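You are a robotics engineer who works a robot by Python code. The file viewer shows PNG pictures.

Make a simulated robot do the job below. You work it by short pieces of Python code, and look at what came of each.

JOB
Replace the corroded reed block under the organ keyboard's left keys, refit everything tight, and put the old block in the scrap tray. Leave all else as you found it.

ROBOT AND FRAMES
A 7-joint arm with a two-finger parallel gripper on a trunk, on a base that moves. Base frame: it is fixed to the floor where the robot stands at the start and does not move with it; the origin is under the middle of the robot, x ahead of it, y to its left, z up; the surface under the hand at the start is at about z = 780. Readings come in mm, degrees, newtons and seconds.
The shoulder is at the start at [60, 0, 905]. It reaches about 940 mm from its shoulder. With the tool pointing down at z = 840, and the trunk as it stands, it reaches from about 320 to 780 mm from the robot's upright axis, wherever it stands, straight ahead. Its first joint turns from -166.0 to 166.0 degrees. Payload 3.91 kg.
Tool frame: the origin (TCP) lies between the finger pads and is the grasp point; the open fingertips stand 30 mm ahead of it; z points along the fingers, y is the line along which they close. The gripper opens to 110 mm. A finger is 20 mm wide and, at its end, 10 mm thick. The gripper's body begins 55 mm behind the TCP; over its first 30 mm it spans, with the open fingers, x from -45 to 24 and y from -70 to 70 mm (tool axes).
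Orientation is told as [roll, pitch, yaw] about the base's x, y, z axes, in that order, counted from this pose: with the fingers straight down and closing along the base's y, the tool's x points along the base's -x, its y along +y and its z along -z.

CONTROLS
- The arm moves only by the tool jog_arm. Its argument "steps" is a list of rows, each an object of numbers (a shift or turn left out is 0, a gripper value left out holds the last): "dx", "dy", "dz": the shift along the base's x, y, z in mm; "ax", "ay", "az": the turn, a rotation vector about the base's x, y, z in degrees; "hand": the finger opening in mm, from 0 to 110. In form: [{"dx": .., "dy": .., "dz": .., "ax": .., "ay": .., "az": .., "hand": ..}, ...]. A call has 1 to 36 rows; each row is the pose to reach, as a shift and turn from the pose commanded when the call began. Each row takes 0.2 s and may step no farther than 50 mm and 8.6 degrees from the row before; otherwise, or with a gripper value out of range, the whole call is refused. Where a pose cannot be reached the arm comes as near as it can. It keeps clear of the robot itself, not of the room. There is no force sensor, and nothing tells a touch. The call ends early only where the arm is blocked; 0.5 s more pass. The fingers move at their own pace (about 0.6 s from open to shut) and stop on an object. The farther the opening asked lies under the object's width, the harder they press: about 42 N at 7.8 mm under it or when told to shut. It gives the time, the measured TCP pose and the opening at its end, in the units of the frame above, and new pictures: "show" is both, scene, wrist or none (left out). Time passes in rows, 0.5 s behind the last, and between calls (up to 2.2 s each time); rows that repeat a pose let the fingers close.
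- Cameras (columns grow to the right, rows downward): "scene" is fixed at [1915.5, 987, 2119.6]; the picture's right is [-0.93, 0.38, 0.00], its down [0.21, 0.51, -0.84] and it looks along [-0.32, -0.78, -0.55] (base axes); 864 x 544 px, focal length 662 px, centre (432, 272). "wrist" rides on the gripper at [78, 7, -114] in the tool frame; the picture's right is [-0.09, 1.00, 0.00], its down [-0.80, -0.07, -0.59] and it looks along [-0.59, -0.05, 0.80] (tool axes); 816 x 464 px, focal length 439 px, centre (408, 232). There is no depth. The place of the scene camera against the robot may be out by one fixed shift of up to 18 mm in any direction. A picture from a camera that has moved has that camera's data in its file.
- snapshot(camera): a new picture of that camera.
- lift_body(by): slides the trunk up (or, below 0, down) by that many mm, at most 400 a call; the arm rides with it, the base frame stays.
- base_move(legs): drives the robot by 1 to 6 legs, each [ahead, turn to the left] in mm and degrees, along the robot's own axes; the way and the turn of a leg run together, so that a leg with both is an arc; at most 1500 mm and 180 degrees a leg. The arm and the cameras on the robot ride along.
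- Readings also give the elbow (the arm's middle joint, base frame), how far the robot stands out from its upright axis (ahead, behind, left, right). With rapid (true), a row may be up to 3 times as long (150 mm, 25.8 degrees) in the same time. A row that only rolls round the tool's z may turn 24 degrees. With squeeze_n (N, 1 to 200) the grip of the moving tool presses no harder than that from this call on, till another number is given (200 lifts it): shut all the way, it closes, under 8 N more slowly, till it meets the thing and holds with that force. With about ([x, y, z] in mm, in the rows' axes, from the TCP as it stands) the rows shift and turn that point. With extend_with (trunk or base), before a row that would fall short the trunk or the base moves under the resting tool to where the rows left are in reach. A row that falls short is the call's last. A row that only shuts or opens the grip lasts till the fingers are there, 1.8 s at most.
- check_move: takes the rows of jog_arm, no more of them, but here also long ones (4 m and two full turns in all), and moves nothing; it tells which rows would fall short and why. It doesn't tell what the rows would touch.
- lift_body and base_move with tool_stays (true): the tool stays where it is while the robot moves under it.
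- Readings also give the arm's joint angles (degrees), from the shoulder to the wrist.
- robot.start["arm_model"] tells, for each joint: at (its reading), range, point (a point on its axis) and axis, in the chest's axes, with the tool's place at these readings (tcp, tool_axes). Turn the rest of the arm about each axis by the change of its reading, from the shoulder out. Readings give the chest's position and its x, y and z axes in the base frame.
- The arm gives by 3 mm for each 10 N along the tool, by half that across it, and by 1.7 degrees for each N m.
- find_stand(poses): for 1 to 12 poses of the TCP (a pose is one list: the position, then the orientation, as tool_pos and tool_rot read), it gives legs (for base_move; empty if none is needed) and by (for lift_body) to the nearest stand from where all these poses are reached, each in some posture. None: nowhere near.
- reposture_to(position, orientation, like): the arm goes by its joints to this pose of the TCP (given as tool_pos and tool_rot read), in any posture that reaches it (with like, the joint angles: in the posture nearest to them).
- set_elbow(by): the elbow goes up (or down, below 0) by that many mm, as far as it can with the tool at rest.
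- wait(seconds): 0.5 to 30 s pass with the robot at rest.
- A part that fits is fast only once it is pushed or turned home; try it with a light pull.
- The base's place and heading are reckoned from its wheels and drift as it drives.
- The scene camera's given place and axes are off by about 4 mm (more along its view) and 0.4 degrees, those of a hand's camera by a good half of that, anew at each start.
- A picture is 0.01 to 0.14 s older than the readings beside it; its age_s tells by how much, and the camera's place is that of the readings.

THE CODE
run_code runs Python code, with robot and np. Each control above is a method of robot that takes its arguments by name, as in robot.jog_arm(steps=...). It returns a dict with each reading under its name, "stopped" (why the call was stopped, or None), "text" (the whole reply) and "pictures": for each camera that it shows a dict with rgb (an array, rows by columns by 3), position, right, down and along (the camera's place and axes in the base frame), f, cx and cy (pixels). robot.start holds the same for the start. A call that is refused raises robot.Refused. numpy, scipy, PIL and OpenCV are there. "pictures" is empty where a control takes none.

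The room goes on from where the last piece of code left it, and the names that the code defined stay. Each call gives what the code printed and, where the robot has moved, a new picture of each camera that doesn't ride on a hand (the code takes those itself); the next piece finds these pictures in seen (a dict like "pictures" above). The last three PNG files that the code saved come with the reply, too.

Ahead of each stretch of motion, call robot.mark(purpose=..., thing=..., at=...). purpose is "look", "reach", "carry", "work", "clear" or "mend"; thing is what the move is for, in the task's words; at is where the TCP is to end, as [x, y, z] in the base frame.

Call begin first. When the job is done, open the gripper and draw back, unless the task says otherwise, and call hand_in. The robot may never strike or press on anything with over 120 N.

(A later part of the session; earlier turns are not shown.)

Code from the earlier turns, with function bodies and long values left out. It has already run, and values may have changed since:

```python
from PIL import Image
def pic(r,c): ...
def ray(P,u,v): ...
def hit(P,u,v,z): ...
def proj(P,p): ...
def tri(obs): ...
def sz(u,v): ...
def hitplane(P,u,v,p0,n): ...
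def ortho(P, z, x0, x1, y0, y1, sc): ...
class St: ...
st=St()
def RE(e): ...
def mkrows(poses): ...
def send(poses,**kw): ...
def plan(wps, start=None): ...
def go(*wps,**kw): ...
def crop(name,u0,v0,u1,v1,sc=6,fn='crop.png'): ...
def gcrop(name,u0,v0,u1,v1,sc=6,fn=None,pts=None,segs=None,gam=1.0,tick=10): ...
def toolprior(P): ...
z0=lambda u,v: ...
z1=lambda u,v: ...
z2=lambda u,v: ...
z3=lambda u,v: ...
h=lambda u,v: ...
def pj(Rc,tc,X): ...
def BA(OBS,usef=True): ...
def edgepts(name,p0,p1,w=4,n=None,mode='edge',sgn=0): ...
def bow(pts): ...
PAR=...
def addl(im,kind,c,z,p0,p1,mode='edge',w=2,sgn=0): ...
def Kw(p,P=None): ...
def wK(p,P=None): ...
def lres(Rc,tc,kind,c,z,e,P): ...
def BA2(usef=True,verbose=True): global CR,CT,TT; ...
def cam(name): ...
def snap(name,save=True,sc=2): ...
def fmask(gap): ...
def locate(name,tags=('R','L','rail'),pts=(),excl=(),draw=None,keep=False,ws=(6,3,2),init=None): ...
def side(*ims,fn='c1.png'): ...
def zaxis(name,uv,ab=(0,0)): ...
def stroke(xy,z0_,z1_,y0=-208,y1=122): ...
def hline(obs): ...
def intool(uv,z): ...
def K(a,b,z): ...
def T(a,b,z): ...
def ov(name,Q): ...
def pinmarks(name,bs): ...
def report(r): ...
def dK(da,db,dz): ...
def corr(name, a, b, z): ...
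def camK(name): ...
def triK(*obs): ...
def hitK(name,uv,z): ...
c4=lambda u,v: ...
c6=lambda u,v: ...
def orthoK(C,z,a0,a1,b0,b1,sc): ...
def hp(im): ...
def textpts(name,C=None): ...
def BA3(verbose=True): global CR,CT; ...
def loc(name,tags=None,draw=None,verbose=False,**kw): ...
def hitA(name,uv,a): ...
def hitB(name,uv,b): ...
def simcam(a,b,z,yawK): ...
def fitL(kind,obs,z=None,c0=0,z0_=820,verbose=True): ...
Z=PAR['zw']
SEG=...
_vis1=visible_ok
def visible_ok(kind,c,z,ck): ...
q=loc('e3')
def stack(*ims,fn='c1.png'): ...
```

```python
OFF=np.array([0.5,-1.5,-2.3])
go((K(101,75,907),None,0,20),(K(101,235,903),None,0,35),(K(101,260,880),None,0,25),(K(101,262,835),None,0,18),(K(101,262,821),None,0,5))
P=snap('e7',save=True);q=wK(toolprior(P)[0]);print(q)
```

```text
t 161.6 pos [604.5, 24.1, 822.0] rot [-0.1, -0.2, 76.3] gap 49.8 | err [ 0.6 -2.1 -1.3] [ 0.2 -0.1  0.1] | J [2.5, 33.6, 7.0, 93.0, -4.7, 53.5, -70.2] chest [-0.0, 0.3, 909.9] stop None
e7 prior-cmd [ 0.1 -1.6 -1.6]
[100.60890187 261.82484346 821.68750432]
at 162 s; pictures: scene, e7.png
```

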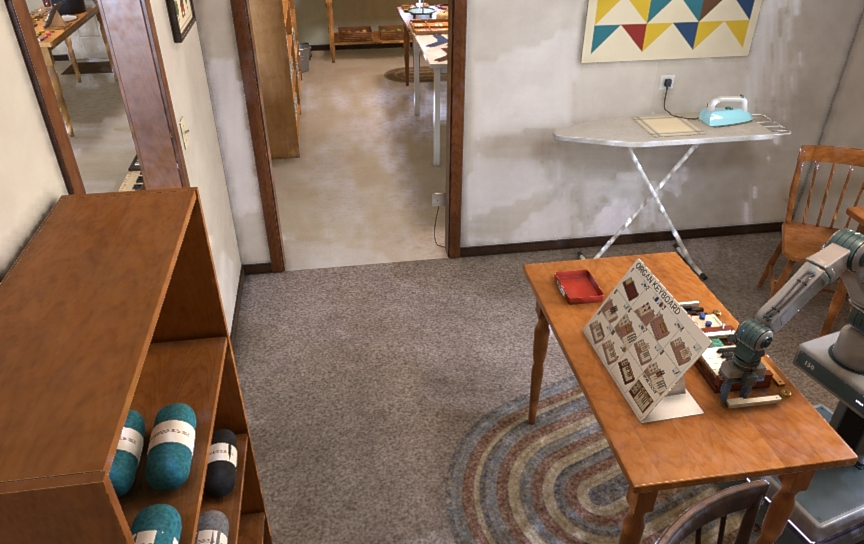

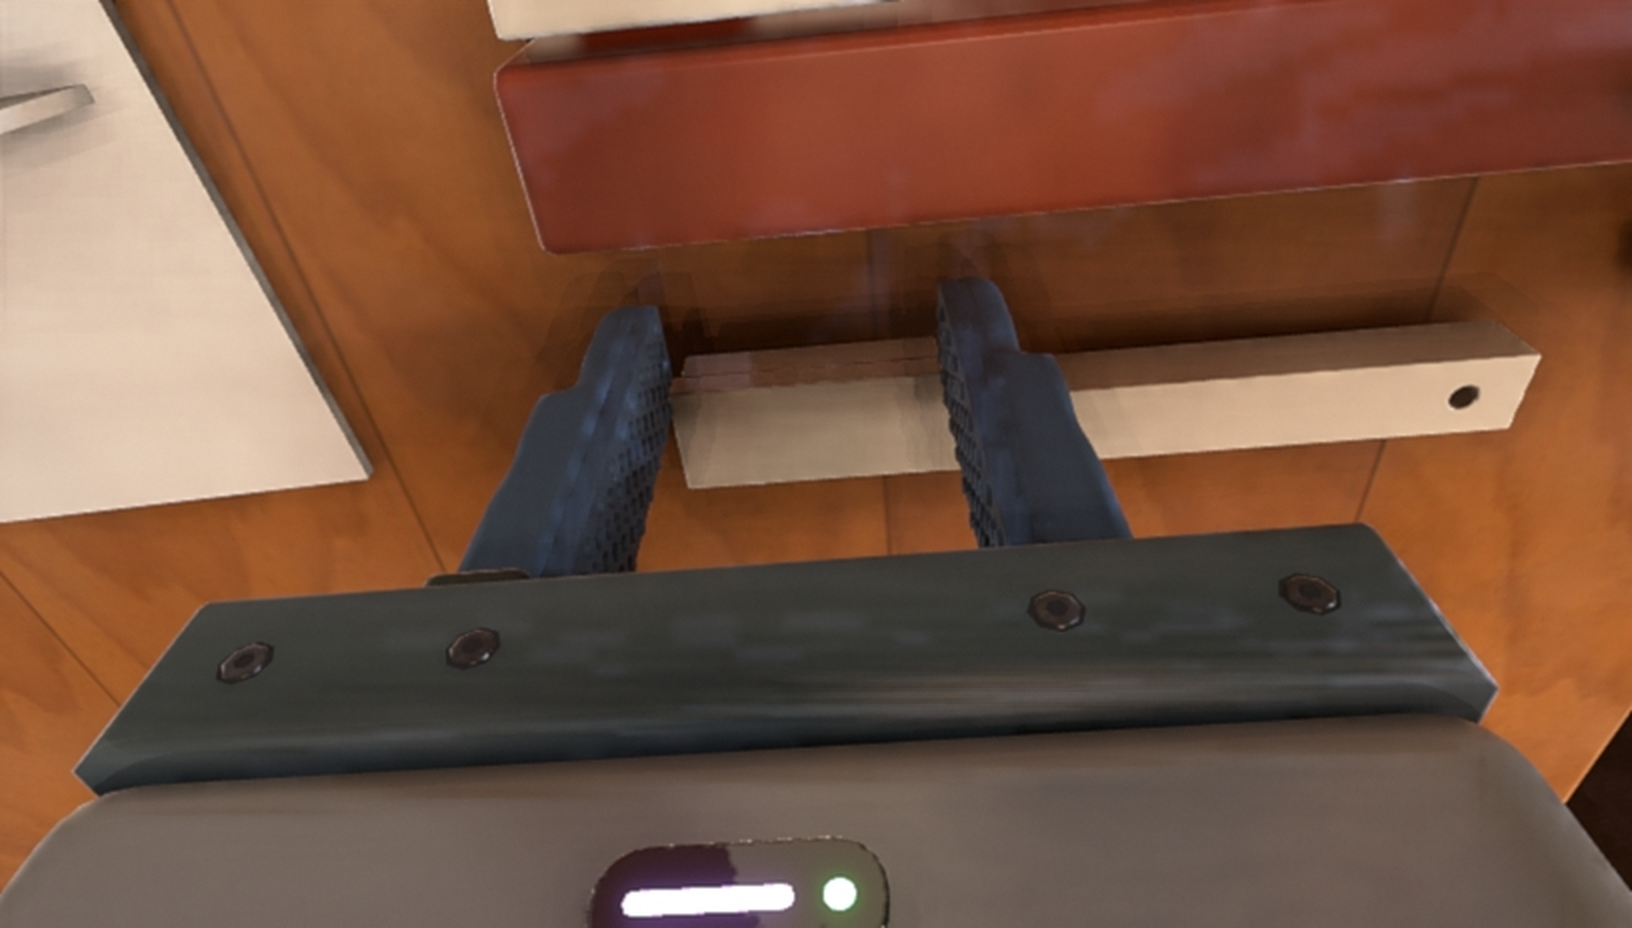

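```python
go((st.p+[0,0,-5.3],None,0,2.7))
P=snap('e8',save=False);print(wK(toolprior(P)[0]))
robot.mark(purpose='clear',thing='white key E',at=Kw([101,255,860]).tolist())
p0=st.p.copy()
go((None,None,62),(None,None,62),(p0+dK(0,-3,3),None,62),(p0+dK(0,-5,30),None,62,14),(K(101,250,885),None,62,25))
snap('e9',save=True)
robot.mark(purpose='reach',thing='white key C',at=Kw([101,39.5,855.6]).tolist())
go((K(101,215,895),None,62,35),(K(101,65,893),None,62,38),(K(101,44,884),None,62,12),(K(101,42,872),None,62,5))
TAGS=['R','C','F']
snap('e10');loc('e10',verbose=True)
```

```text
t 162.4 pos [604.6, 26.0, 814.8] rot [0.0, -0.2, 76.3] gap 49.8 | err [ 0.7 -0.2 -3.2] [ 0.2 -0.   0.1] | J [2.4, 34.2, 7.0, 93.2, -4.7, 52.8, -70.0] chest [0.1, 0.3, 910.0] stop None
e8 prior-cmd [ 0.  -0.4 -2.9]
[100.29578642 262.91228408 815.07504206]
t 164.5 pos [602.0, 15.0, 884.3] rot [0.0, -0.2, 76.3] gap 61.8 | err [ 0.9  0.4 -3. ] [ 0.2 -0.   0.1] | J [2.8, 29.0, 5.9, 89.7, -3.1, 61.4, -72.5] chest [0.2, 0.3, 910.6] stop None
e9 prior-cmd [ 0.8  0.4 -3.4]
t 167.1 pos [553.3, -187.7, 874.6] rot [0.0, -0.2, 76.3] gap 61.8 | err [ 1.8 -0.3  0.3] [ 0.2 -0.   0.1] | J [23.0, 27.5, 2.8, 94.0, -1.3, 58.5, -96.1] chest [0.1, 0.2, 910.6] stop None
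e10 prior-cmd [ 1.2  0.4 -0.1]
e10 K [100.84  41.54 873.03] tilt [ 0.1  -0.15] yawK 90.01 |  vs prior [-0.99 -2.34 -1.13  0.02  0.12 -0.06] sd [0.17 0.1  0.23] | vs cmd [ 0.24 -1.91 -1.27] txt 0
    [('af', 0.1), ('ab', 0.0), ('af', 0.0), ('ab', 0.1), ('bFr', 1.9), ('bci', -0.1), ('acf', -0.1), ('afb', -0.2), ('aff1', -0.2), ('aff2', 0.2)]
at 167 s; pictures: scene, e9.png, e10.png
```

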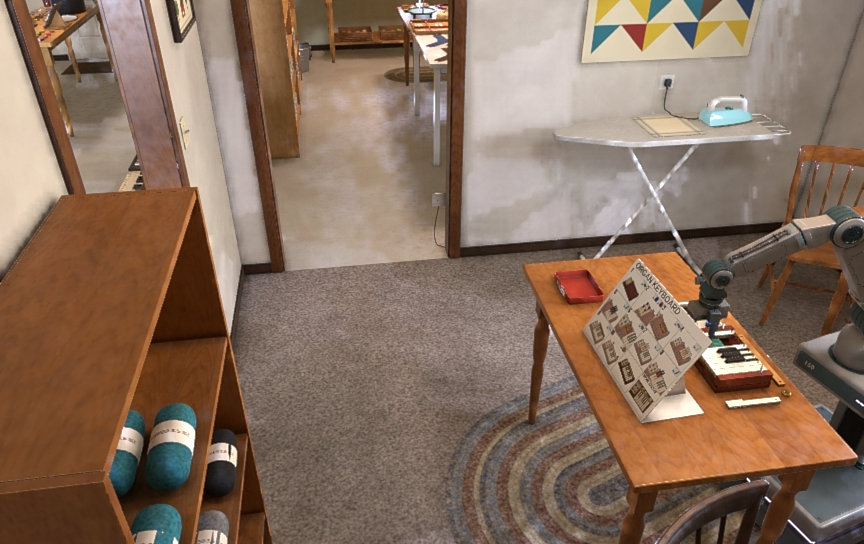

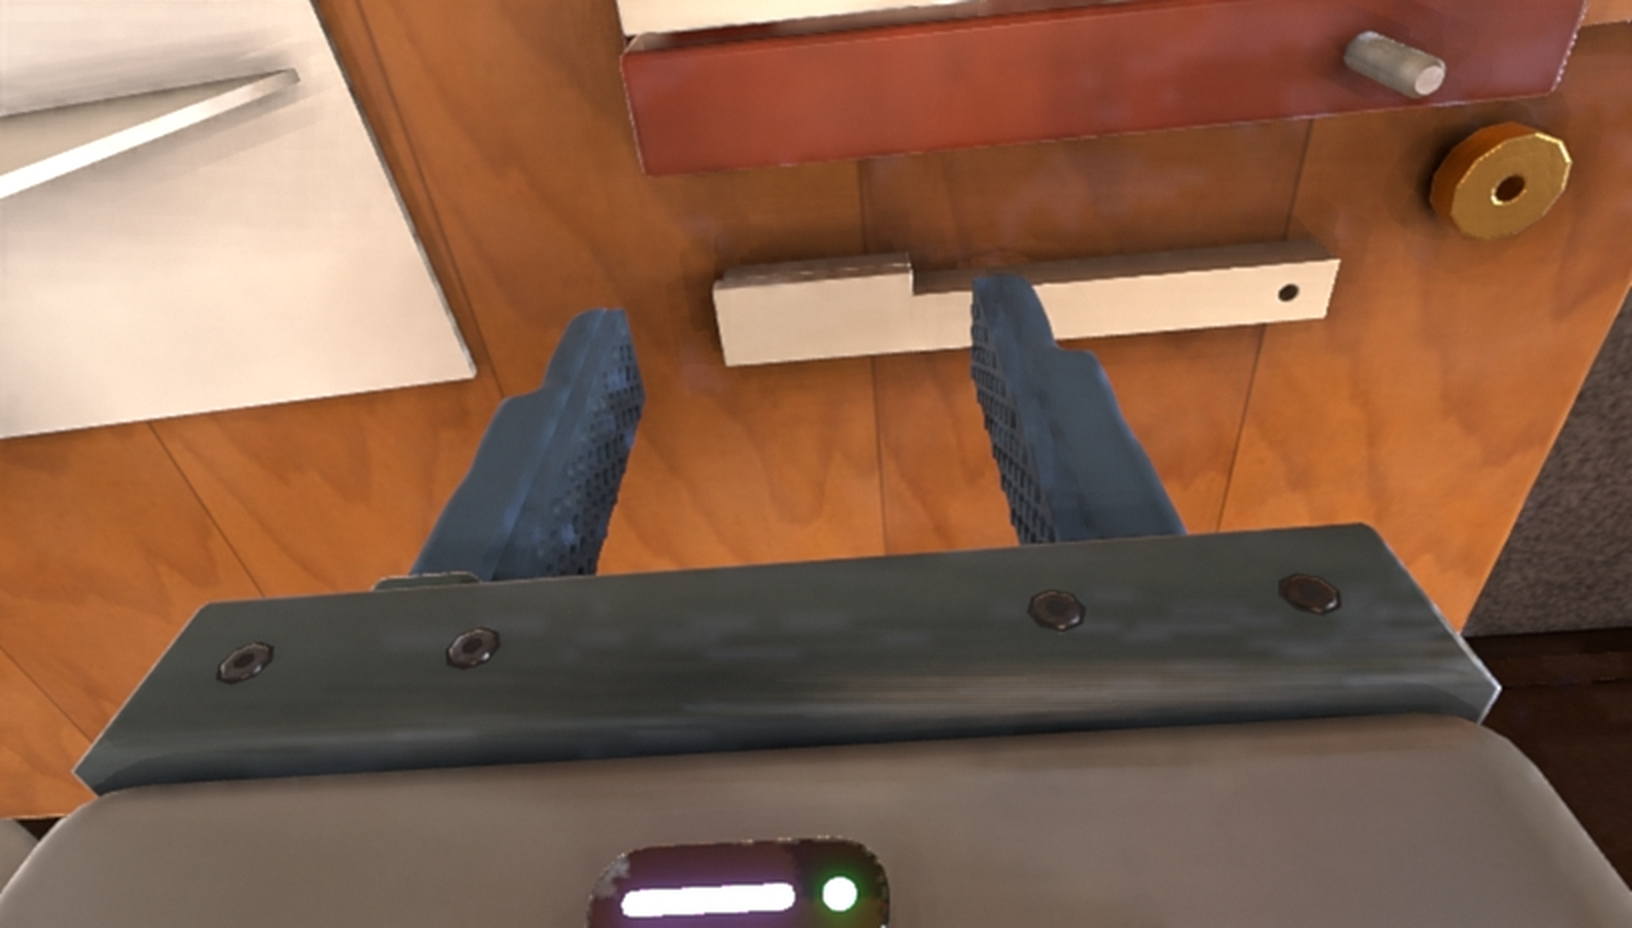

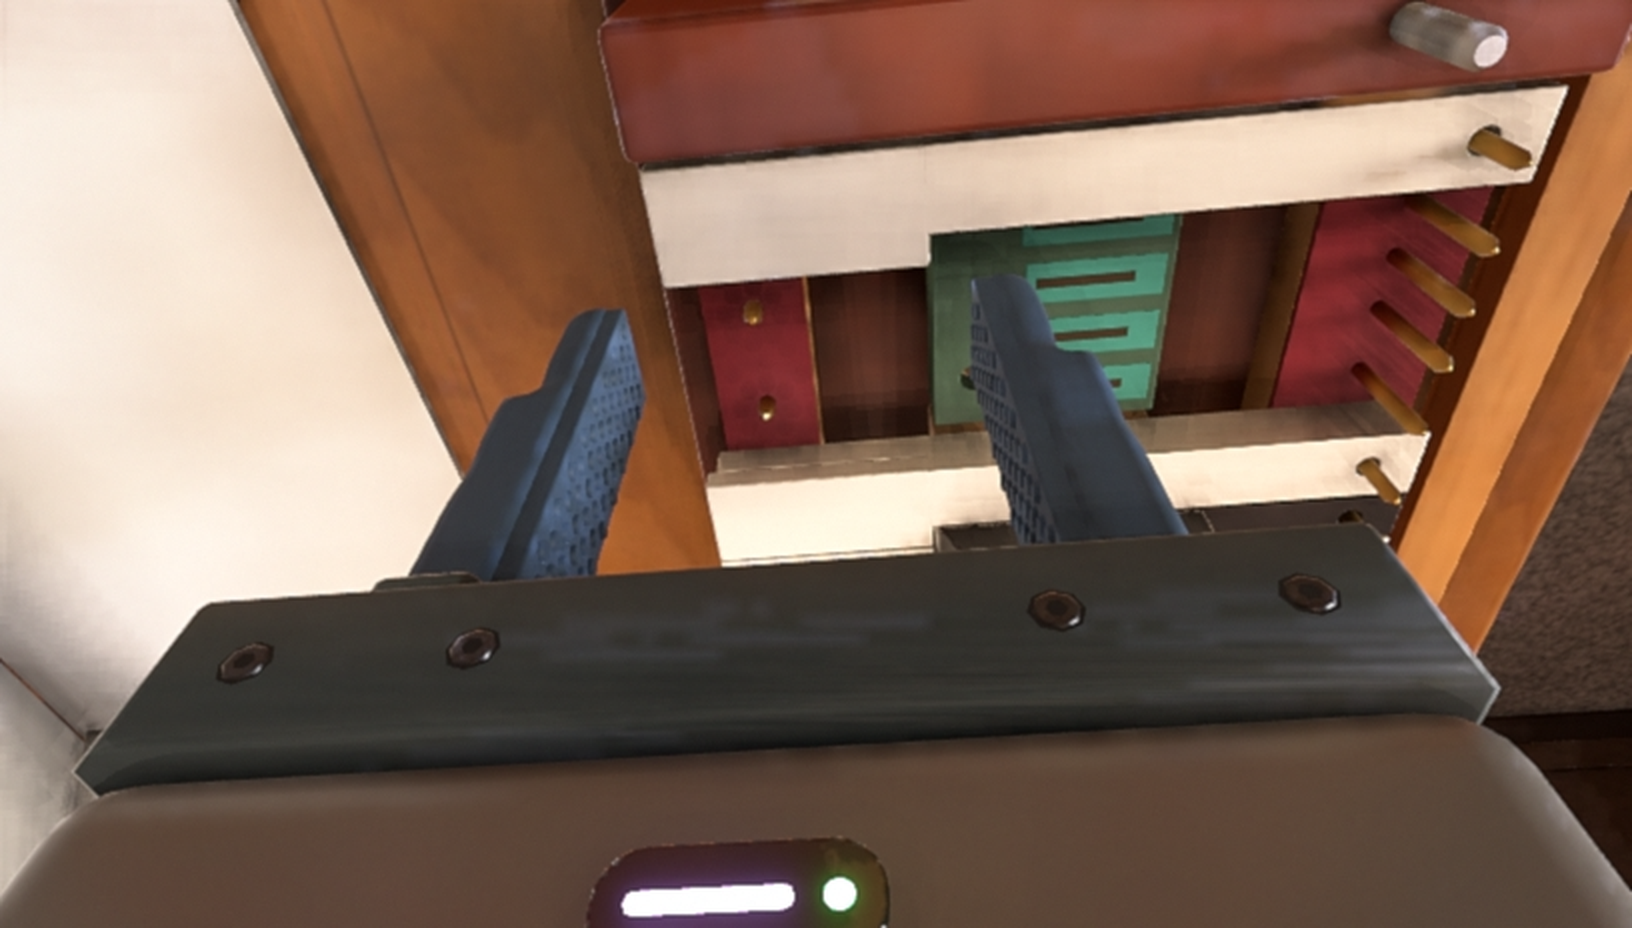

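```python
PAR.update(bC0=12.86,bCh=35.24,bCt=28.95)
SEG+=[('a','bC0','zw',-28,122,'edge','C'),('a','bCh','zw',79,123,'edge','C'),('a','bCt','zw',-8,72,'edge','C')]
SEG=[s[:6]+('X',) if s[1]=='bci' else s for s in SEG]
loc('e10',verbose=True,draw='c1.png')
print('F left',fitL('a',[('e10',h(720,486),h(985,467))],Z),fitL('a',[('e10',h(1160,453),h(1390,437))],Z), 'F left bottom',fitL('a',[('e10',h(730,450),h(920,436))],818.3),fitL('a',[('e10',h(1270,409),h(1370,402))],818.3))
print('cheek in',fitL('a',[('e10',h(650,163),h(1300,102),1)],833.8))
```

```text
e10 K [100.7   43.05 873.21] tilt [-0.02 -0.04] yawK 90.05 |  vs prior [-0.76 -0.84 -0.95 -0.11  0.03 -0.02] sd [0.15 0.09 0.2 ] | vs cmd [ 0.46 -0.41 -1.09] txt 0
    [('af', 0.0), ('ab', 0.1), ('af', 0.1), ('ab', 0.1), ('bFr', -0.2), ('acf', 0.1), ('afb', -0.1), ('aff1', -0.2), ('aff2', 0.0), ('bC0', 0.1), ('bCh', 0.1), ('bCt', -0.0)]
F left (np.float64(83.82), np.float64(832.2770087205067), np.float64(0.19)) (np.float64(83.33), np.float64(832.2770087205067), np.float64(0.13)) F left bottom (np.float64(84.2), 818.3, np.float64(0.21)) (np.float64(83.63), 818.3, np.float64(0.11))
cheek in (np.float64(10.92), 833.8, np.float64(0.14))
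at 167 s; pictures: c1.png
```

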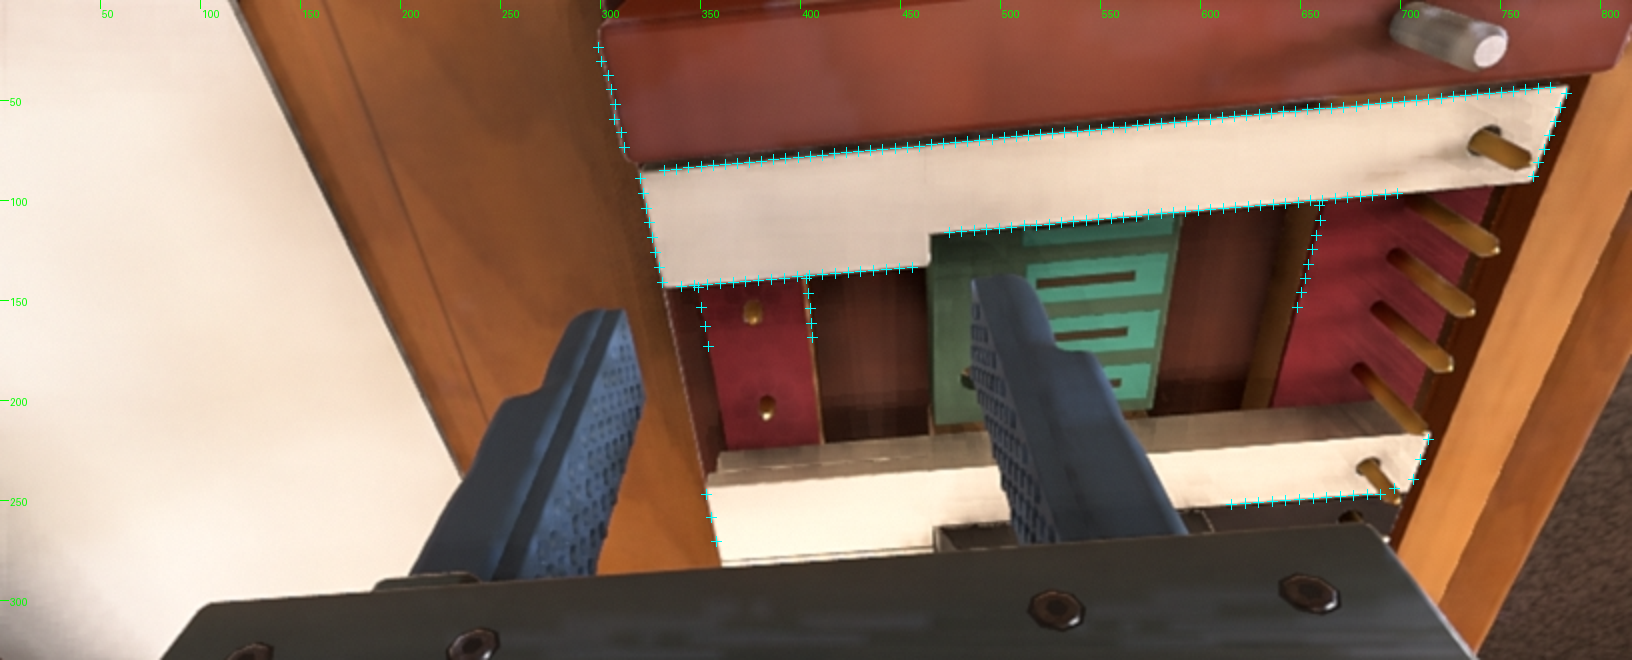

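```python
PAR.update(bFl=83.4,bFh=83.75)
SEG+=[('a','bFl','zw',-28,70,'edge','noE'),('a','bFh','zw',80,122,'edge','noE')]
TAGS=['R','C','F','noE']
go((corr('e10',100.8,40.8,857),None,62,5))
snap('e11',save=False);loc('e11')
go((corr('e11',100.9,39.3,855.6),None,55),(None,None,55))
snap('e12',save=False);q=loc('e12',verbose=True)
stack(*[gcrop(k,290,50,816,230,3) for k in('e11','e12')],fn='c2.png')
```

```text
t 168.4 pos [551.1, -190.8, 856.4] rot [0.0, -0.2, 76.3] gap 61.8 | err [ 0.1 -1.1 -1.7] [ 0.2 -0.   0.1] | J [23.2, 28.8, 2.8, 95.0, -1.4, 56.2, -96.3] chest [0.1, 0.2, 910.6] stop None
e11 prior-cmd [ 0.7 -0.4 -1.8]
e11 K [101.09  40.4  856.19] tilt [ 0.09 -0.13] yawK 90.06 |  vs prior [-0.08 -0.47 -0.08  0.03  0.02 -0.  ] sd [0.12 0.11 0.23] | vs cmd [ 0.64 -0.87 -1.9 ] txt 0
t 168.8 pos [551.8, -191.6, 855.2] rot [0.0, -0.2, 76.3] gap 54.9 | err [ 1.2 -0.9 -2.3] [ 0.2 -0.   0.1] | J [23.3, 28.9, 2.7, 94.9, -1.4, 56.3, -96.4] chest [0.1, 0.1, 910.6] stop None
e12 prior-cmd [ 1.3 -0.2 -2.1]
e12 K [101.6   39.55 856.13] tilt [-0.  -0.1] yawK 90.03 |  vs prior [ 0.04 -0.59  0.71  0.    0.01 -0.04] sd [0.12 0.1  0.22] | vs cmd [ 1.38 -0.79 -1.37] txt 0
    [('ab', 0.0), ('af', -0.0), ('ab', 0.2), ('acf', 0.4), ('afb', -0.3), ('aff1', -0.1), ('aff2', -0.0), ('bC0', -0.0), ('bCh', 0.1), ('bCt', -0.1), ('bFl', -0.1)]
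at 169 s; pictures: scene, c2.png
```

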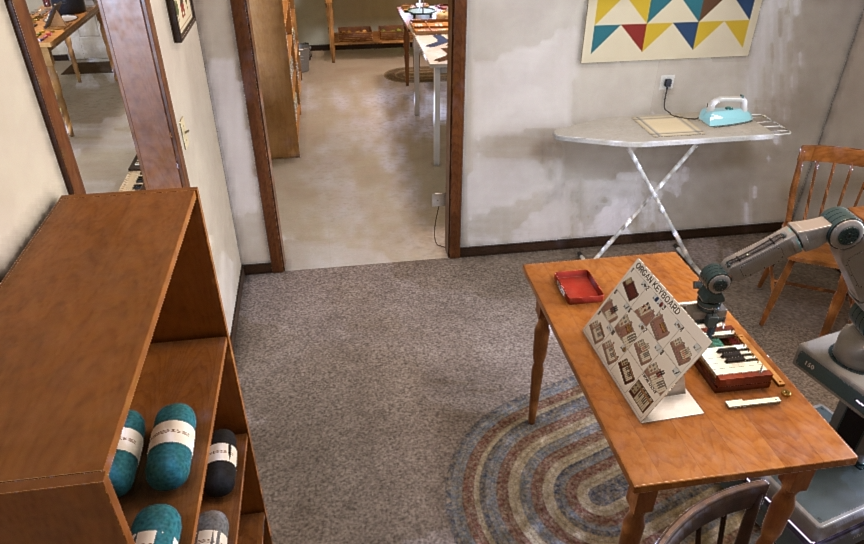

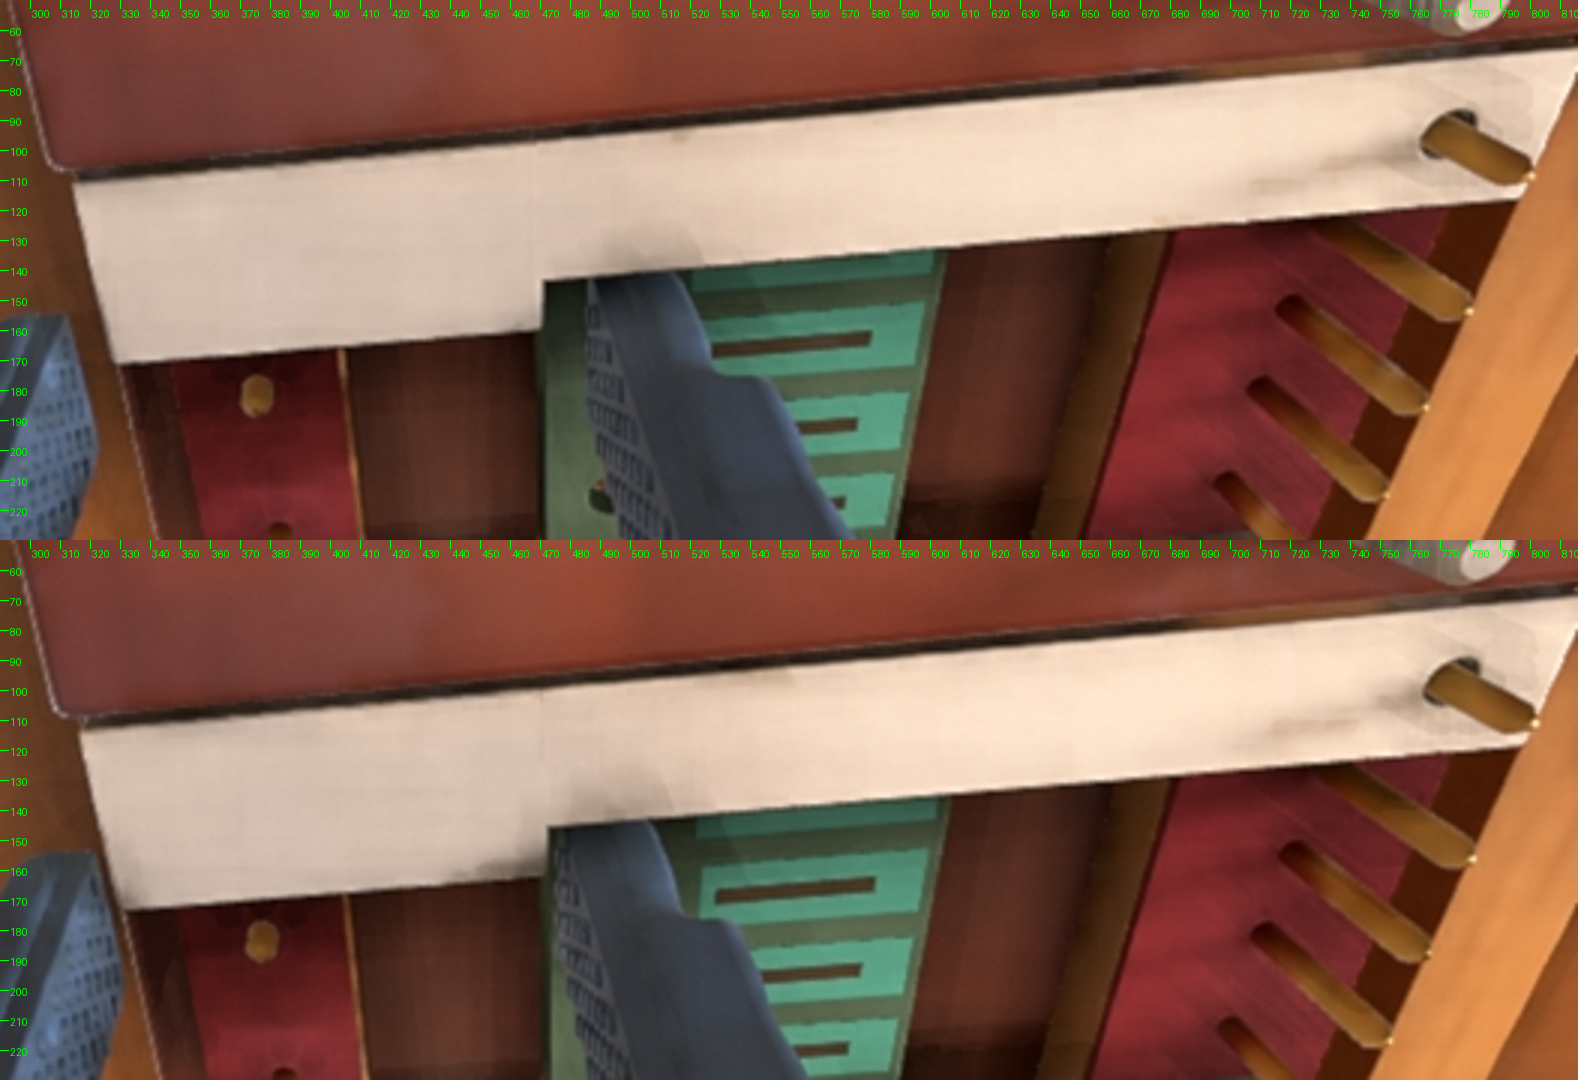

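```python
go((corr('e12',101.1,39.3,855.8),None,0),(None,None,0))
TAGS=['R','F','noE']
snap('e13',save=False);loc('e13')
robot.mark(purpose='carry',thing='white key C',at=Kw([101,338,816]).tolist())
go((st.p+[0,0,5],None,0,2.5))
snap('e14',save=False);loc('e14')
stack(*[gcrop(k,290,50,816,230,3) for k in('e13','e14')],fn='c2.png')
```

```text
t 169.6 pos [552.0, -191.1, 855.7] rot [-0.1, -0.3, 76.2] gap 49.8 | err [ 2.  -0.3 -1.5] [ 0.3 -0.2 -0. ] | J [23.4, 28.8, 2.7, 95.0, -1.3, 56.2, -96.5] chest [0.2, 0.2, 910.6] stop None
e13 prior-cmd [ 1.8 -0.7 -1.7]
e13 K [101.02  38.66 856.08] tilt [-0.02 -0.33] yawK 89.94 |  vs prior [-0.63 -0.71  0.57  0.11  0.01 -0.02] sd [0.13 0.33 0.25] | vs cmd [ 1.15 -1.4  -1.1 ] txt 0
t 170.5 pos [553.8, -191.8, 860.1] rot [-0.1, -0.2, 76.2] gap 49.8 | err [ 3.8 -1.  -2.1] [ 0.2 -0.1 -0. ] | J [23.4, 28.5, 2.7, 94.7, -1.4, 56.8, -96.4] chest [0.1, 0.1, 910.6] stop None
e14 prior-cmd [ 2.9 -1.1 -1. ]
e14 K [101.34  38.68 860.45] tilt [ 0.02 -0.18] yawK 89.92 |  vs prior [-1.44 -0.32 -0.69  0.07  0.07 -0.04] sd [0.13 0.23 0.24] | vs cmd [ 1.47 -1.45 -1.72] txt 0
at 170 s; pictures: scene, c2.png
```

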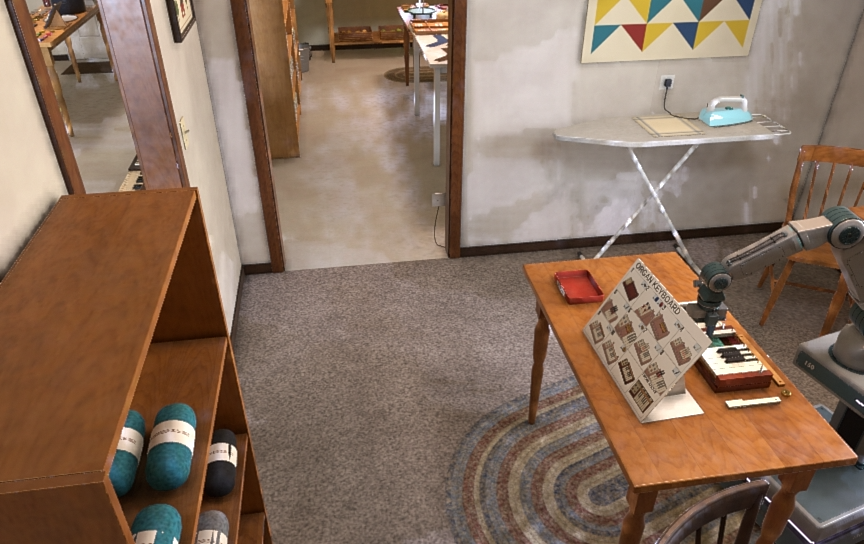

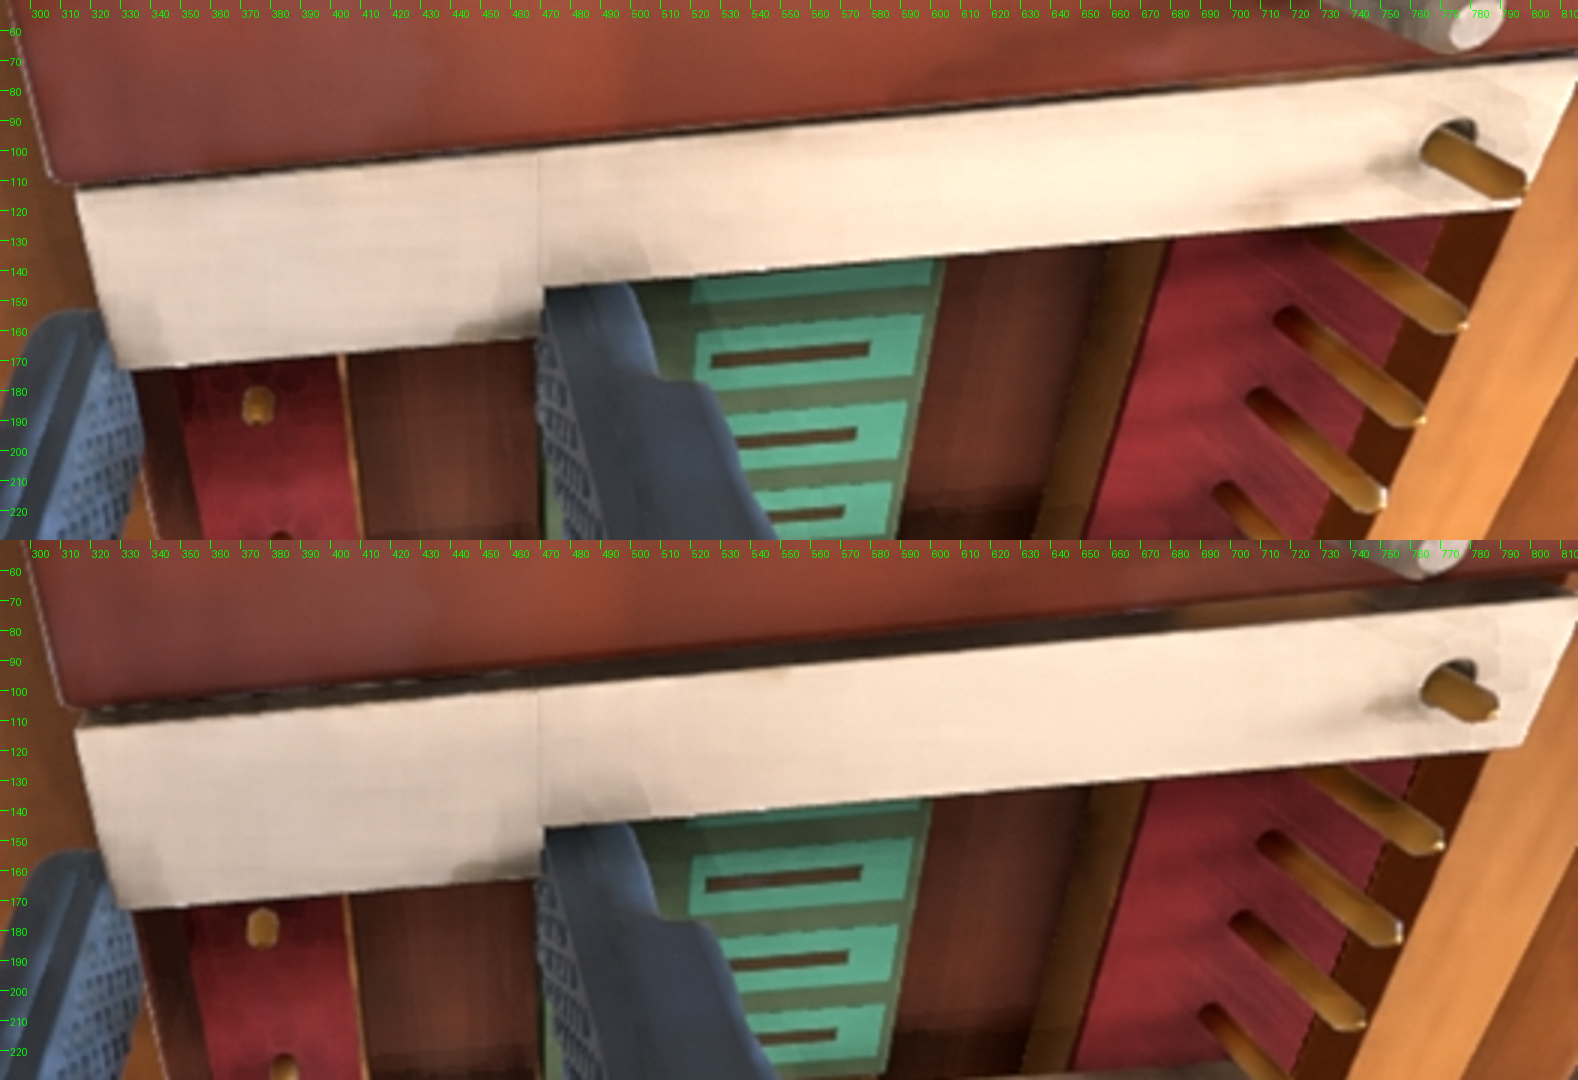

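```python
go((st.p+dK(0,0.5,6),None,0,3),(st.p+dK(0,0.5,24),None,0,4.5),(st.p+dK(0,0.5,45),None,0,11))
snap('e15',save=True);loc('e15')
OFF=np.array([0.5,-1.0,-2.3])
go((K(101,60,907),None,0,20),(K(101,310,903),None,0,38),(K(101,338,880),None,0,25),(K(101,340,835),None,0,18),(K(101,340,822),None,0,5))
P=snap('e16',save=True);q=wK(toolprior(P)[0]);print(q)
```

```text
t 172.7 pos [552.5, -191.8, 905.3] rot [-0.1, -0.2, 76.2] gap 49.8 | err [ 2.3 -1.5 -1.9] [ 0.2 -0.1 -0. ] | J [23.5, 25.8, 3.0, 91.1, -1.3, 63.0, -96.5] chest [0.1, 0.2, 910.6] stop None
e15 prior-cmd [ 2.  -1.5 -1.7]
e15 K [101.23  39.   905.  ] tilt [-0.2  -0.18] yawK 89.8 |  vs prior [-0.65 -0.09 -0.5   0.01 -0.13 -0.15] sd [0.21 0.26 0.29] | vs cmd [ 1.31 -1.6  -2.17] txt 0
t 177.2 pos [623.0, 96.5, 818.0] rot [-0.1, -0.2, 76.2] gap 49.8 | err [ 0.5 -5.  -6.3] [ 0.2 -0.1 -0. ] | J [-5.5, 37.4, 6.4, 86.8, -4.6, 55.8, -63.1] chest [0.1, 0.3, 910.2] stop None
e16 prior-cmd [ 0.4 -3.6 -6.4]
[101.57669414 337.43053667 817.8549652 ]
at 177 s; pictures: scene, e15.png, e16.png
```

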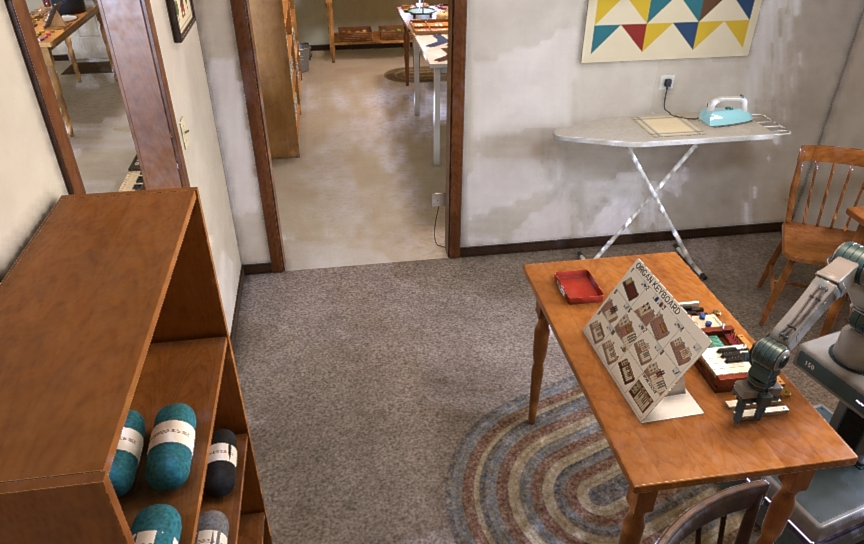

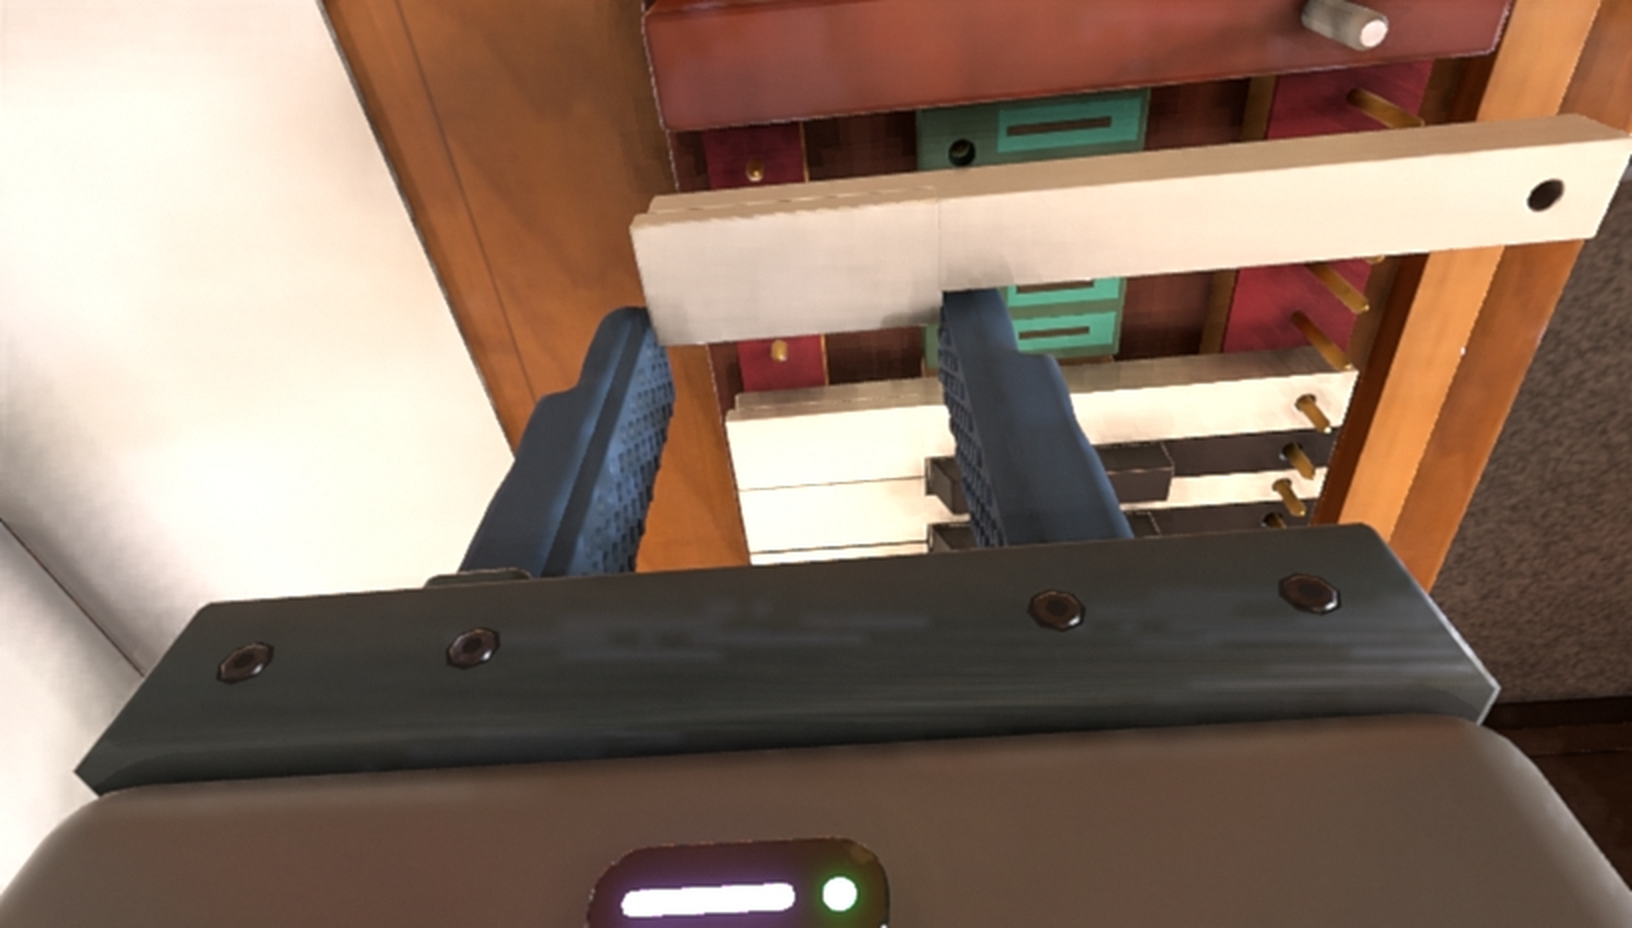

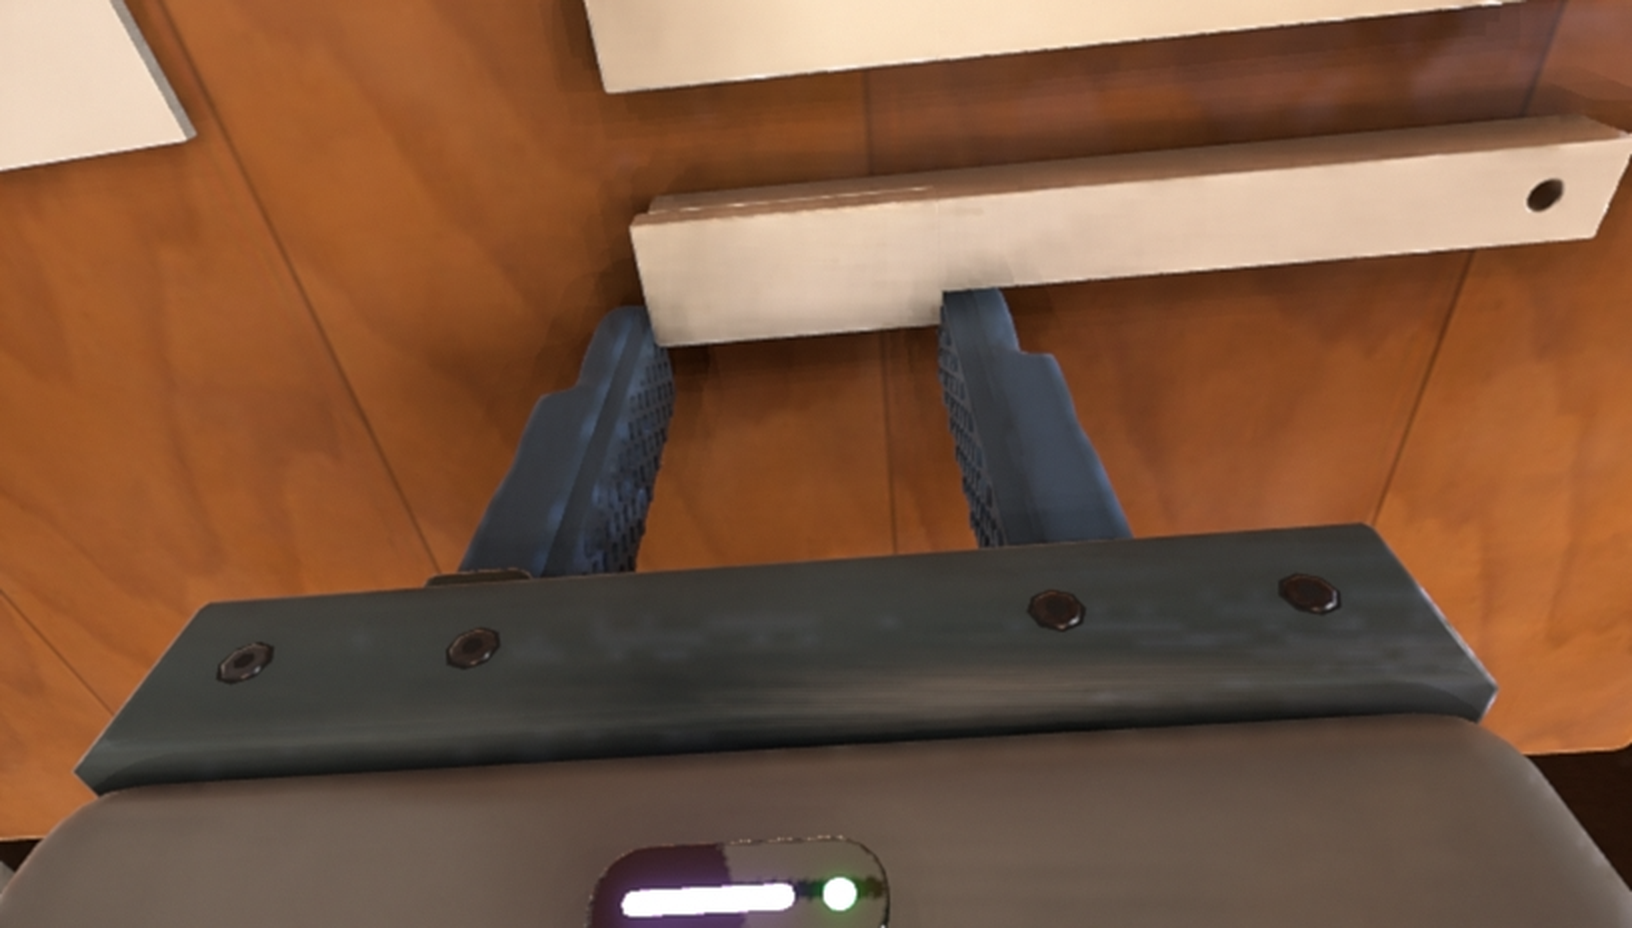

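```python
go((st.p+[0,0,-2.0],None,0,2.7))
P=snap('e17',save=False);print(wK(toolprior(P)[0]))
robot.mark(purpose='clear',thing='white key C',at=Kw([101,343,860]).tolist())
p0=st.p.copy()
go((None,None,62),(None,None,62),(p0+dK(0,3,3),None,62),(p0+dK(0,3,30),None,62,14),(K(98,330,885),None,62,25))
snap('e18',save=True)
robot.mark(purpose='reach',thing='corroded reed block',at=Kw([49.3,47.5,838]).tolist())
go((K(90,290,897),None,64,35),(K(53,72,897),None,64,38),(K(49.3,49,888),None,64,12),(K(49.3,47.5,876),None,64,5))
SEG=[s[:6]+('noC',) if s[1]=='bci' else s for s in SEG]
SEG+=[('b','afb','zf',60,80,'edge','noE'),('b','aff1','zf',58,80,'edge','noE'),('b','aff2','zf',58,80,'edge','noE')]
TAGS=['R','F','noE','noC']
snap('o1');loc('o1',verbose=True)
```

```text
t 178.6 pos [623.9, 99.5, 822.2] rot [-0.1, -0.2, 76.2] gap 49.8 | err [ 1.4 -2.  -0.1] [ 0.2 -0.1 -0. ] | J [-5.6, 37.0, 6.4, 86.7, -4.6, 56.4, -63.0] chest [0.1, 0.3, 910.2] stop None
e17 prior-cmd [ 0.7 -2.   0.3]
[101.40613139 339.02801048 822.61457328]
t 181.2 pos [617.9, 91.9, 885.0] rot [-0.1, 0.0, 76.2] gap 61.8 | err [ 0.7 -0.6 -2.3] [-0.  -0.1 -0. ] | J [-4.3, 32.5, 7.0, 83.7, -4.0, 63.9, -64.3] chest [-1.8, 3.0, 908.4] stop None
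e18 prior-cmd [ 0.3 -0.1 -1.7]
t 185.0 pos [504.5, -172.6, 875.4] rot [0.0, -0.1, 76.1] gap 64.1 | err [ 1.9 -2.3 -2.9] [ 0.1 -0.  -0.1] | J [22.9, 20.7, 1.9, 104.5, -0.8, 55.0, -96.8] chest [-1.8, -0.3, 908.5] stop None
o1 prior-cmd [ 1.9 -2.2 -2.6]
o1 K [ 50.2   45.53 875.64] tilt [0.13 0.03] yawK 90.0 |  vs prior [-0.98 -0.94 -0.05 -0.07  0.08  0.03] sd [0.18 0.13 0.13] | vs cmd [ 0.9  -3.13 -2.66] txt 0
    [('bci', 0.0), ('acf', -0.2), ('afb', -0.0), ('aff2', 0.2), ('bFl', -0.1), ('bFh', 0.1)]
at 185 s; pictures: scene, e18.png, o1.png
```

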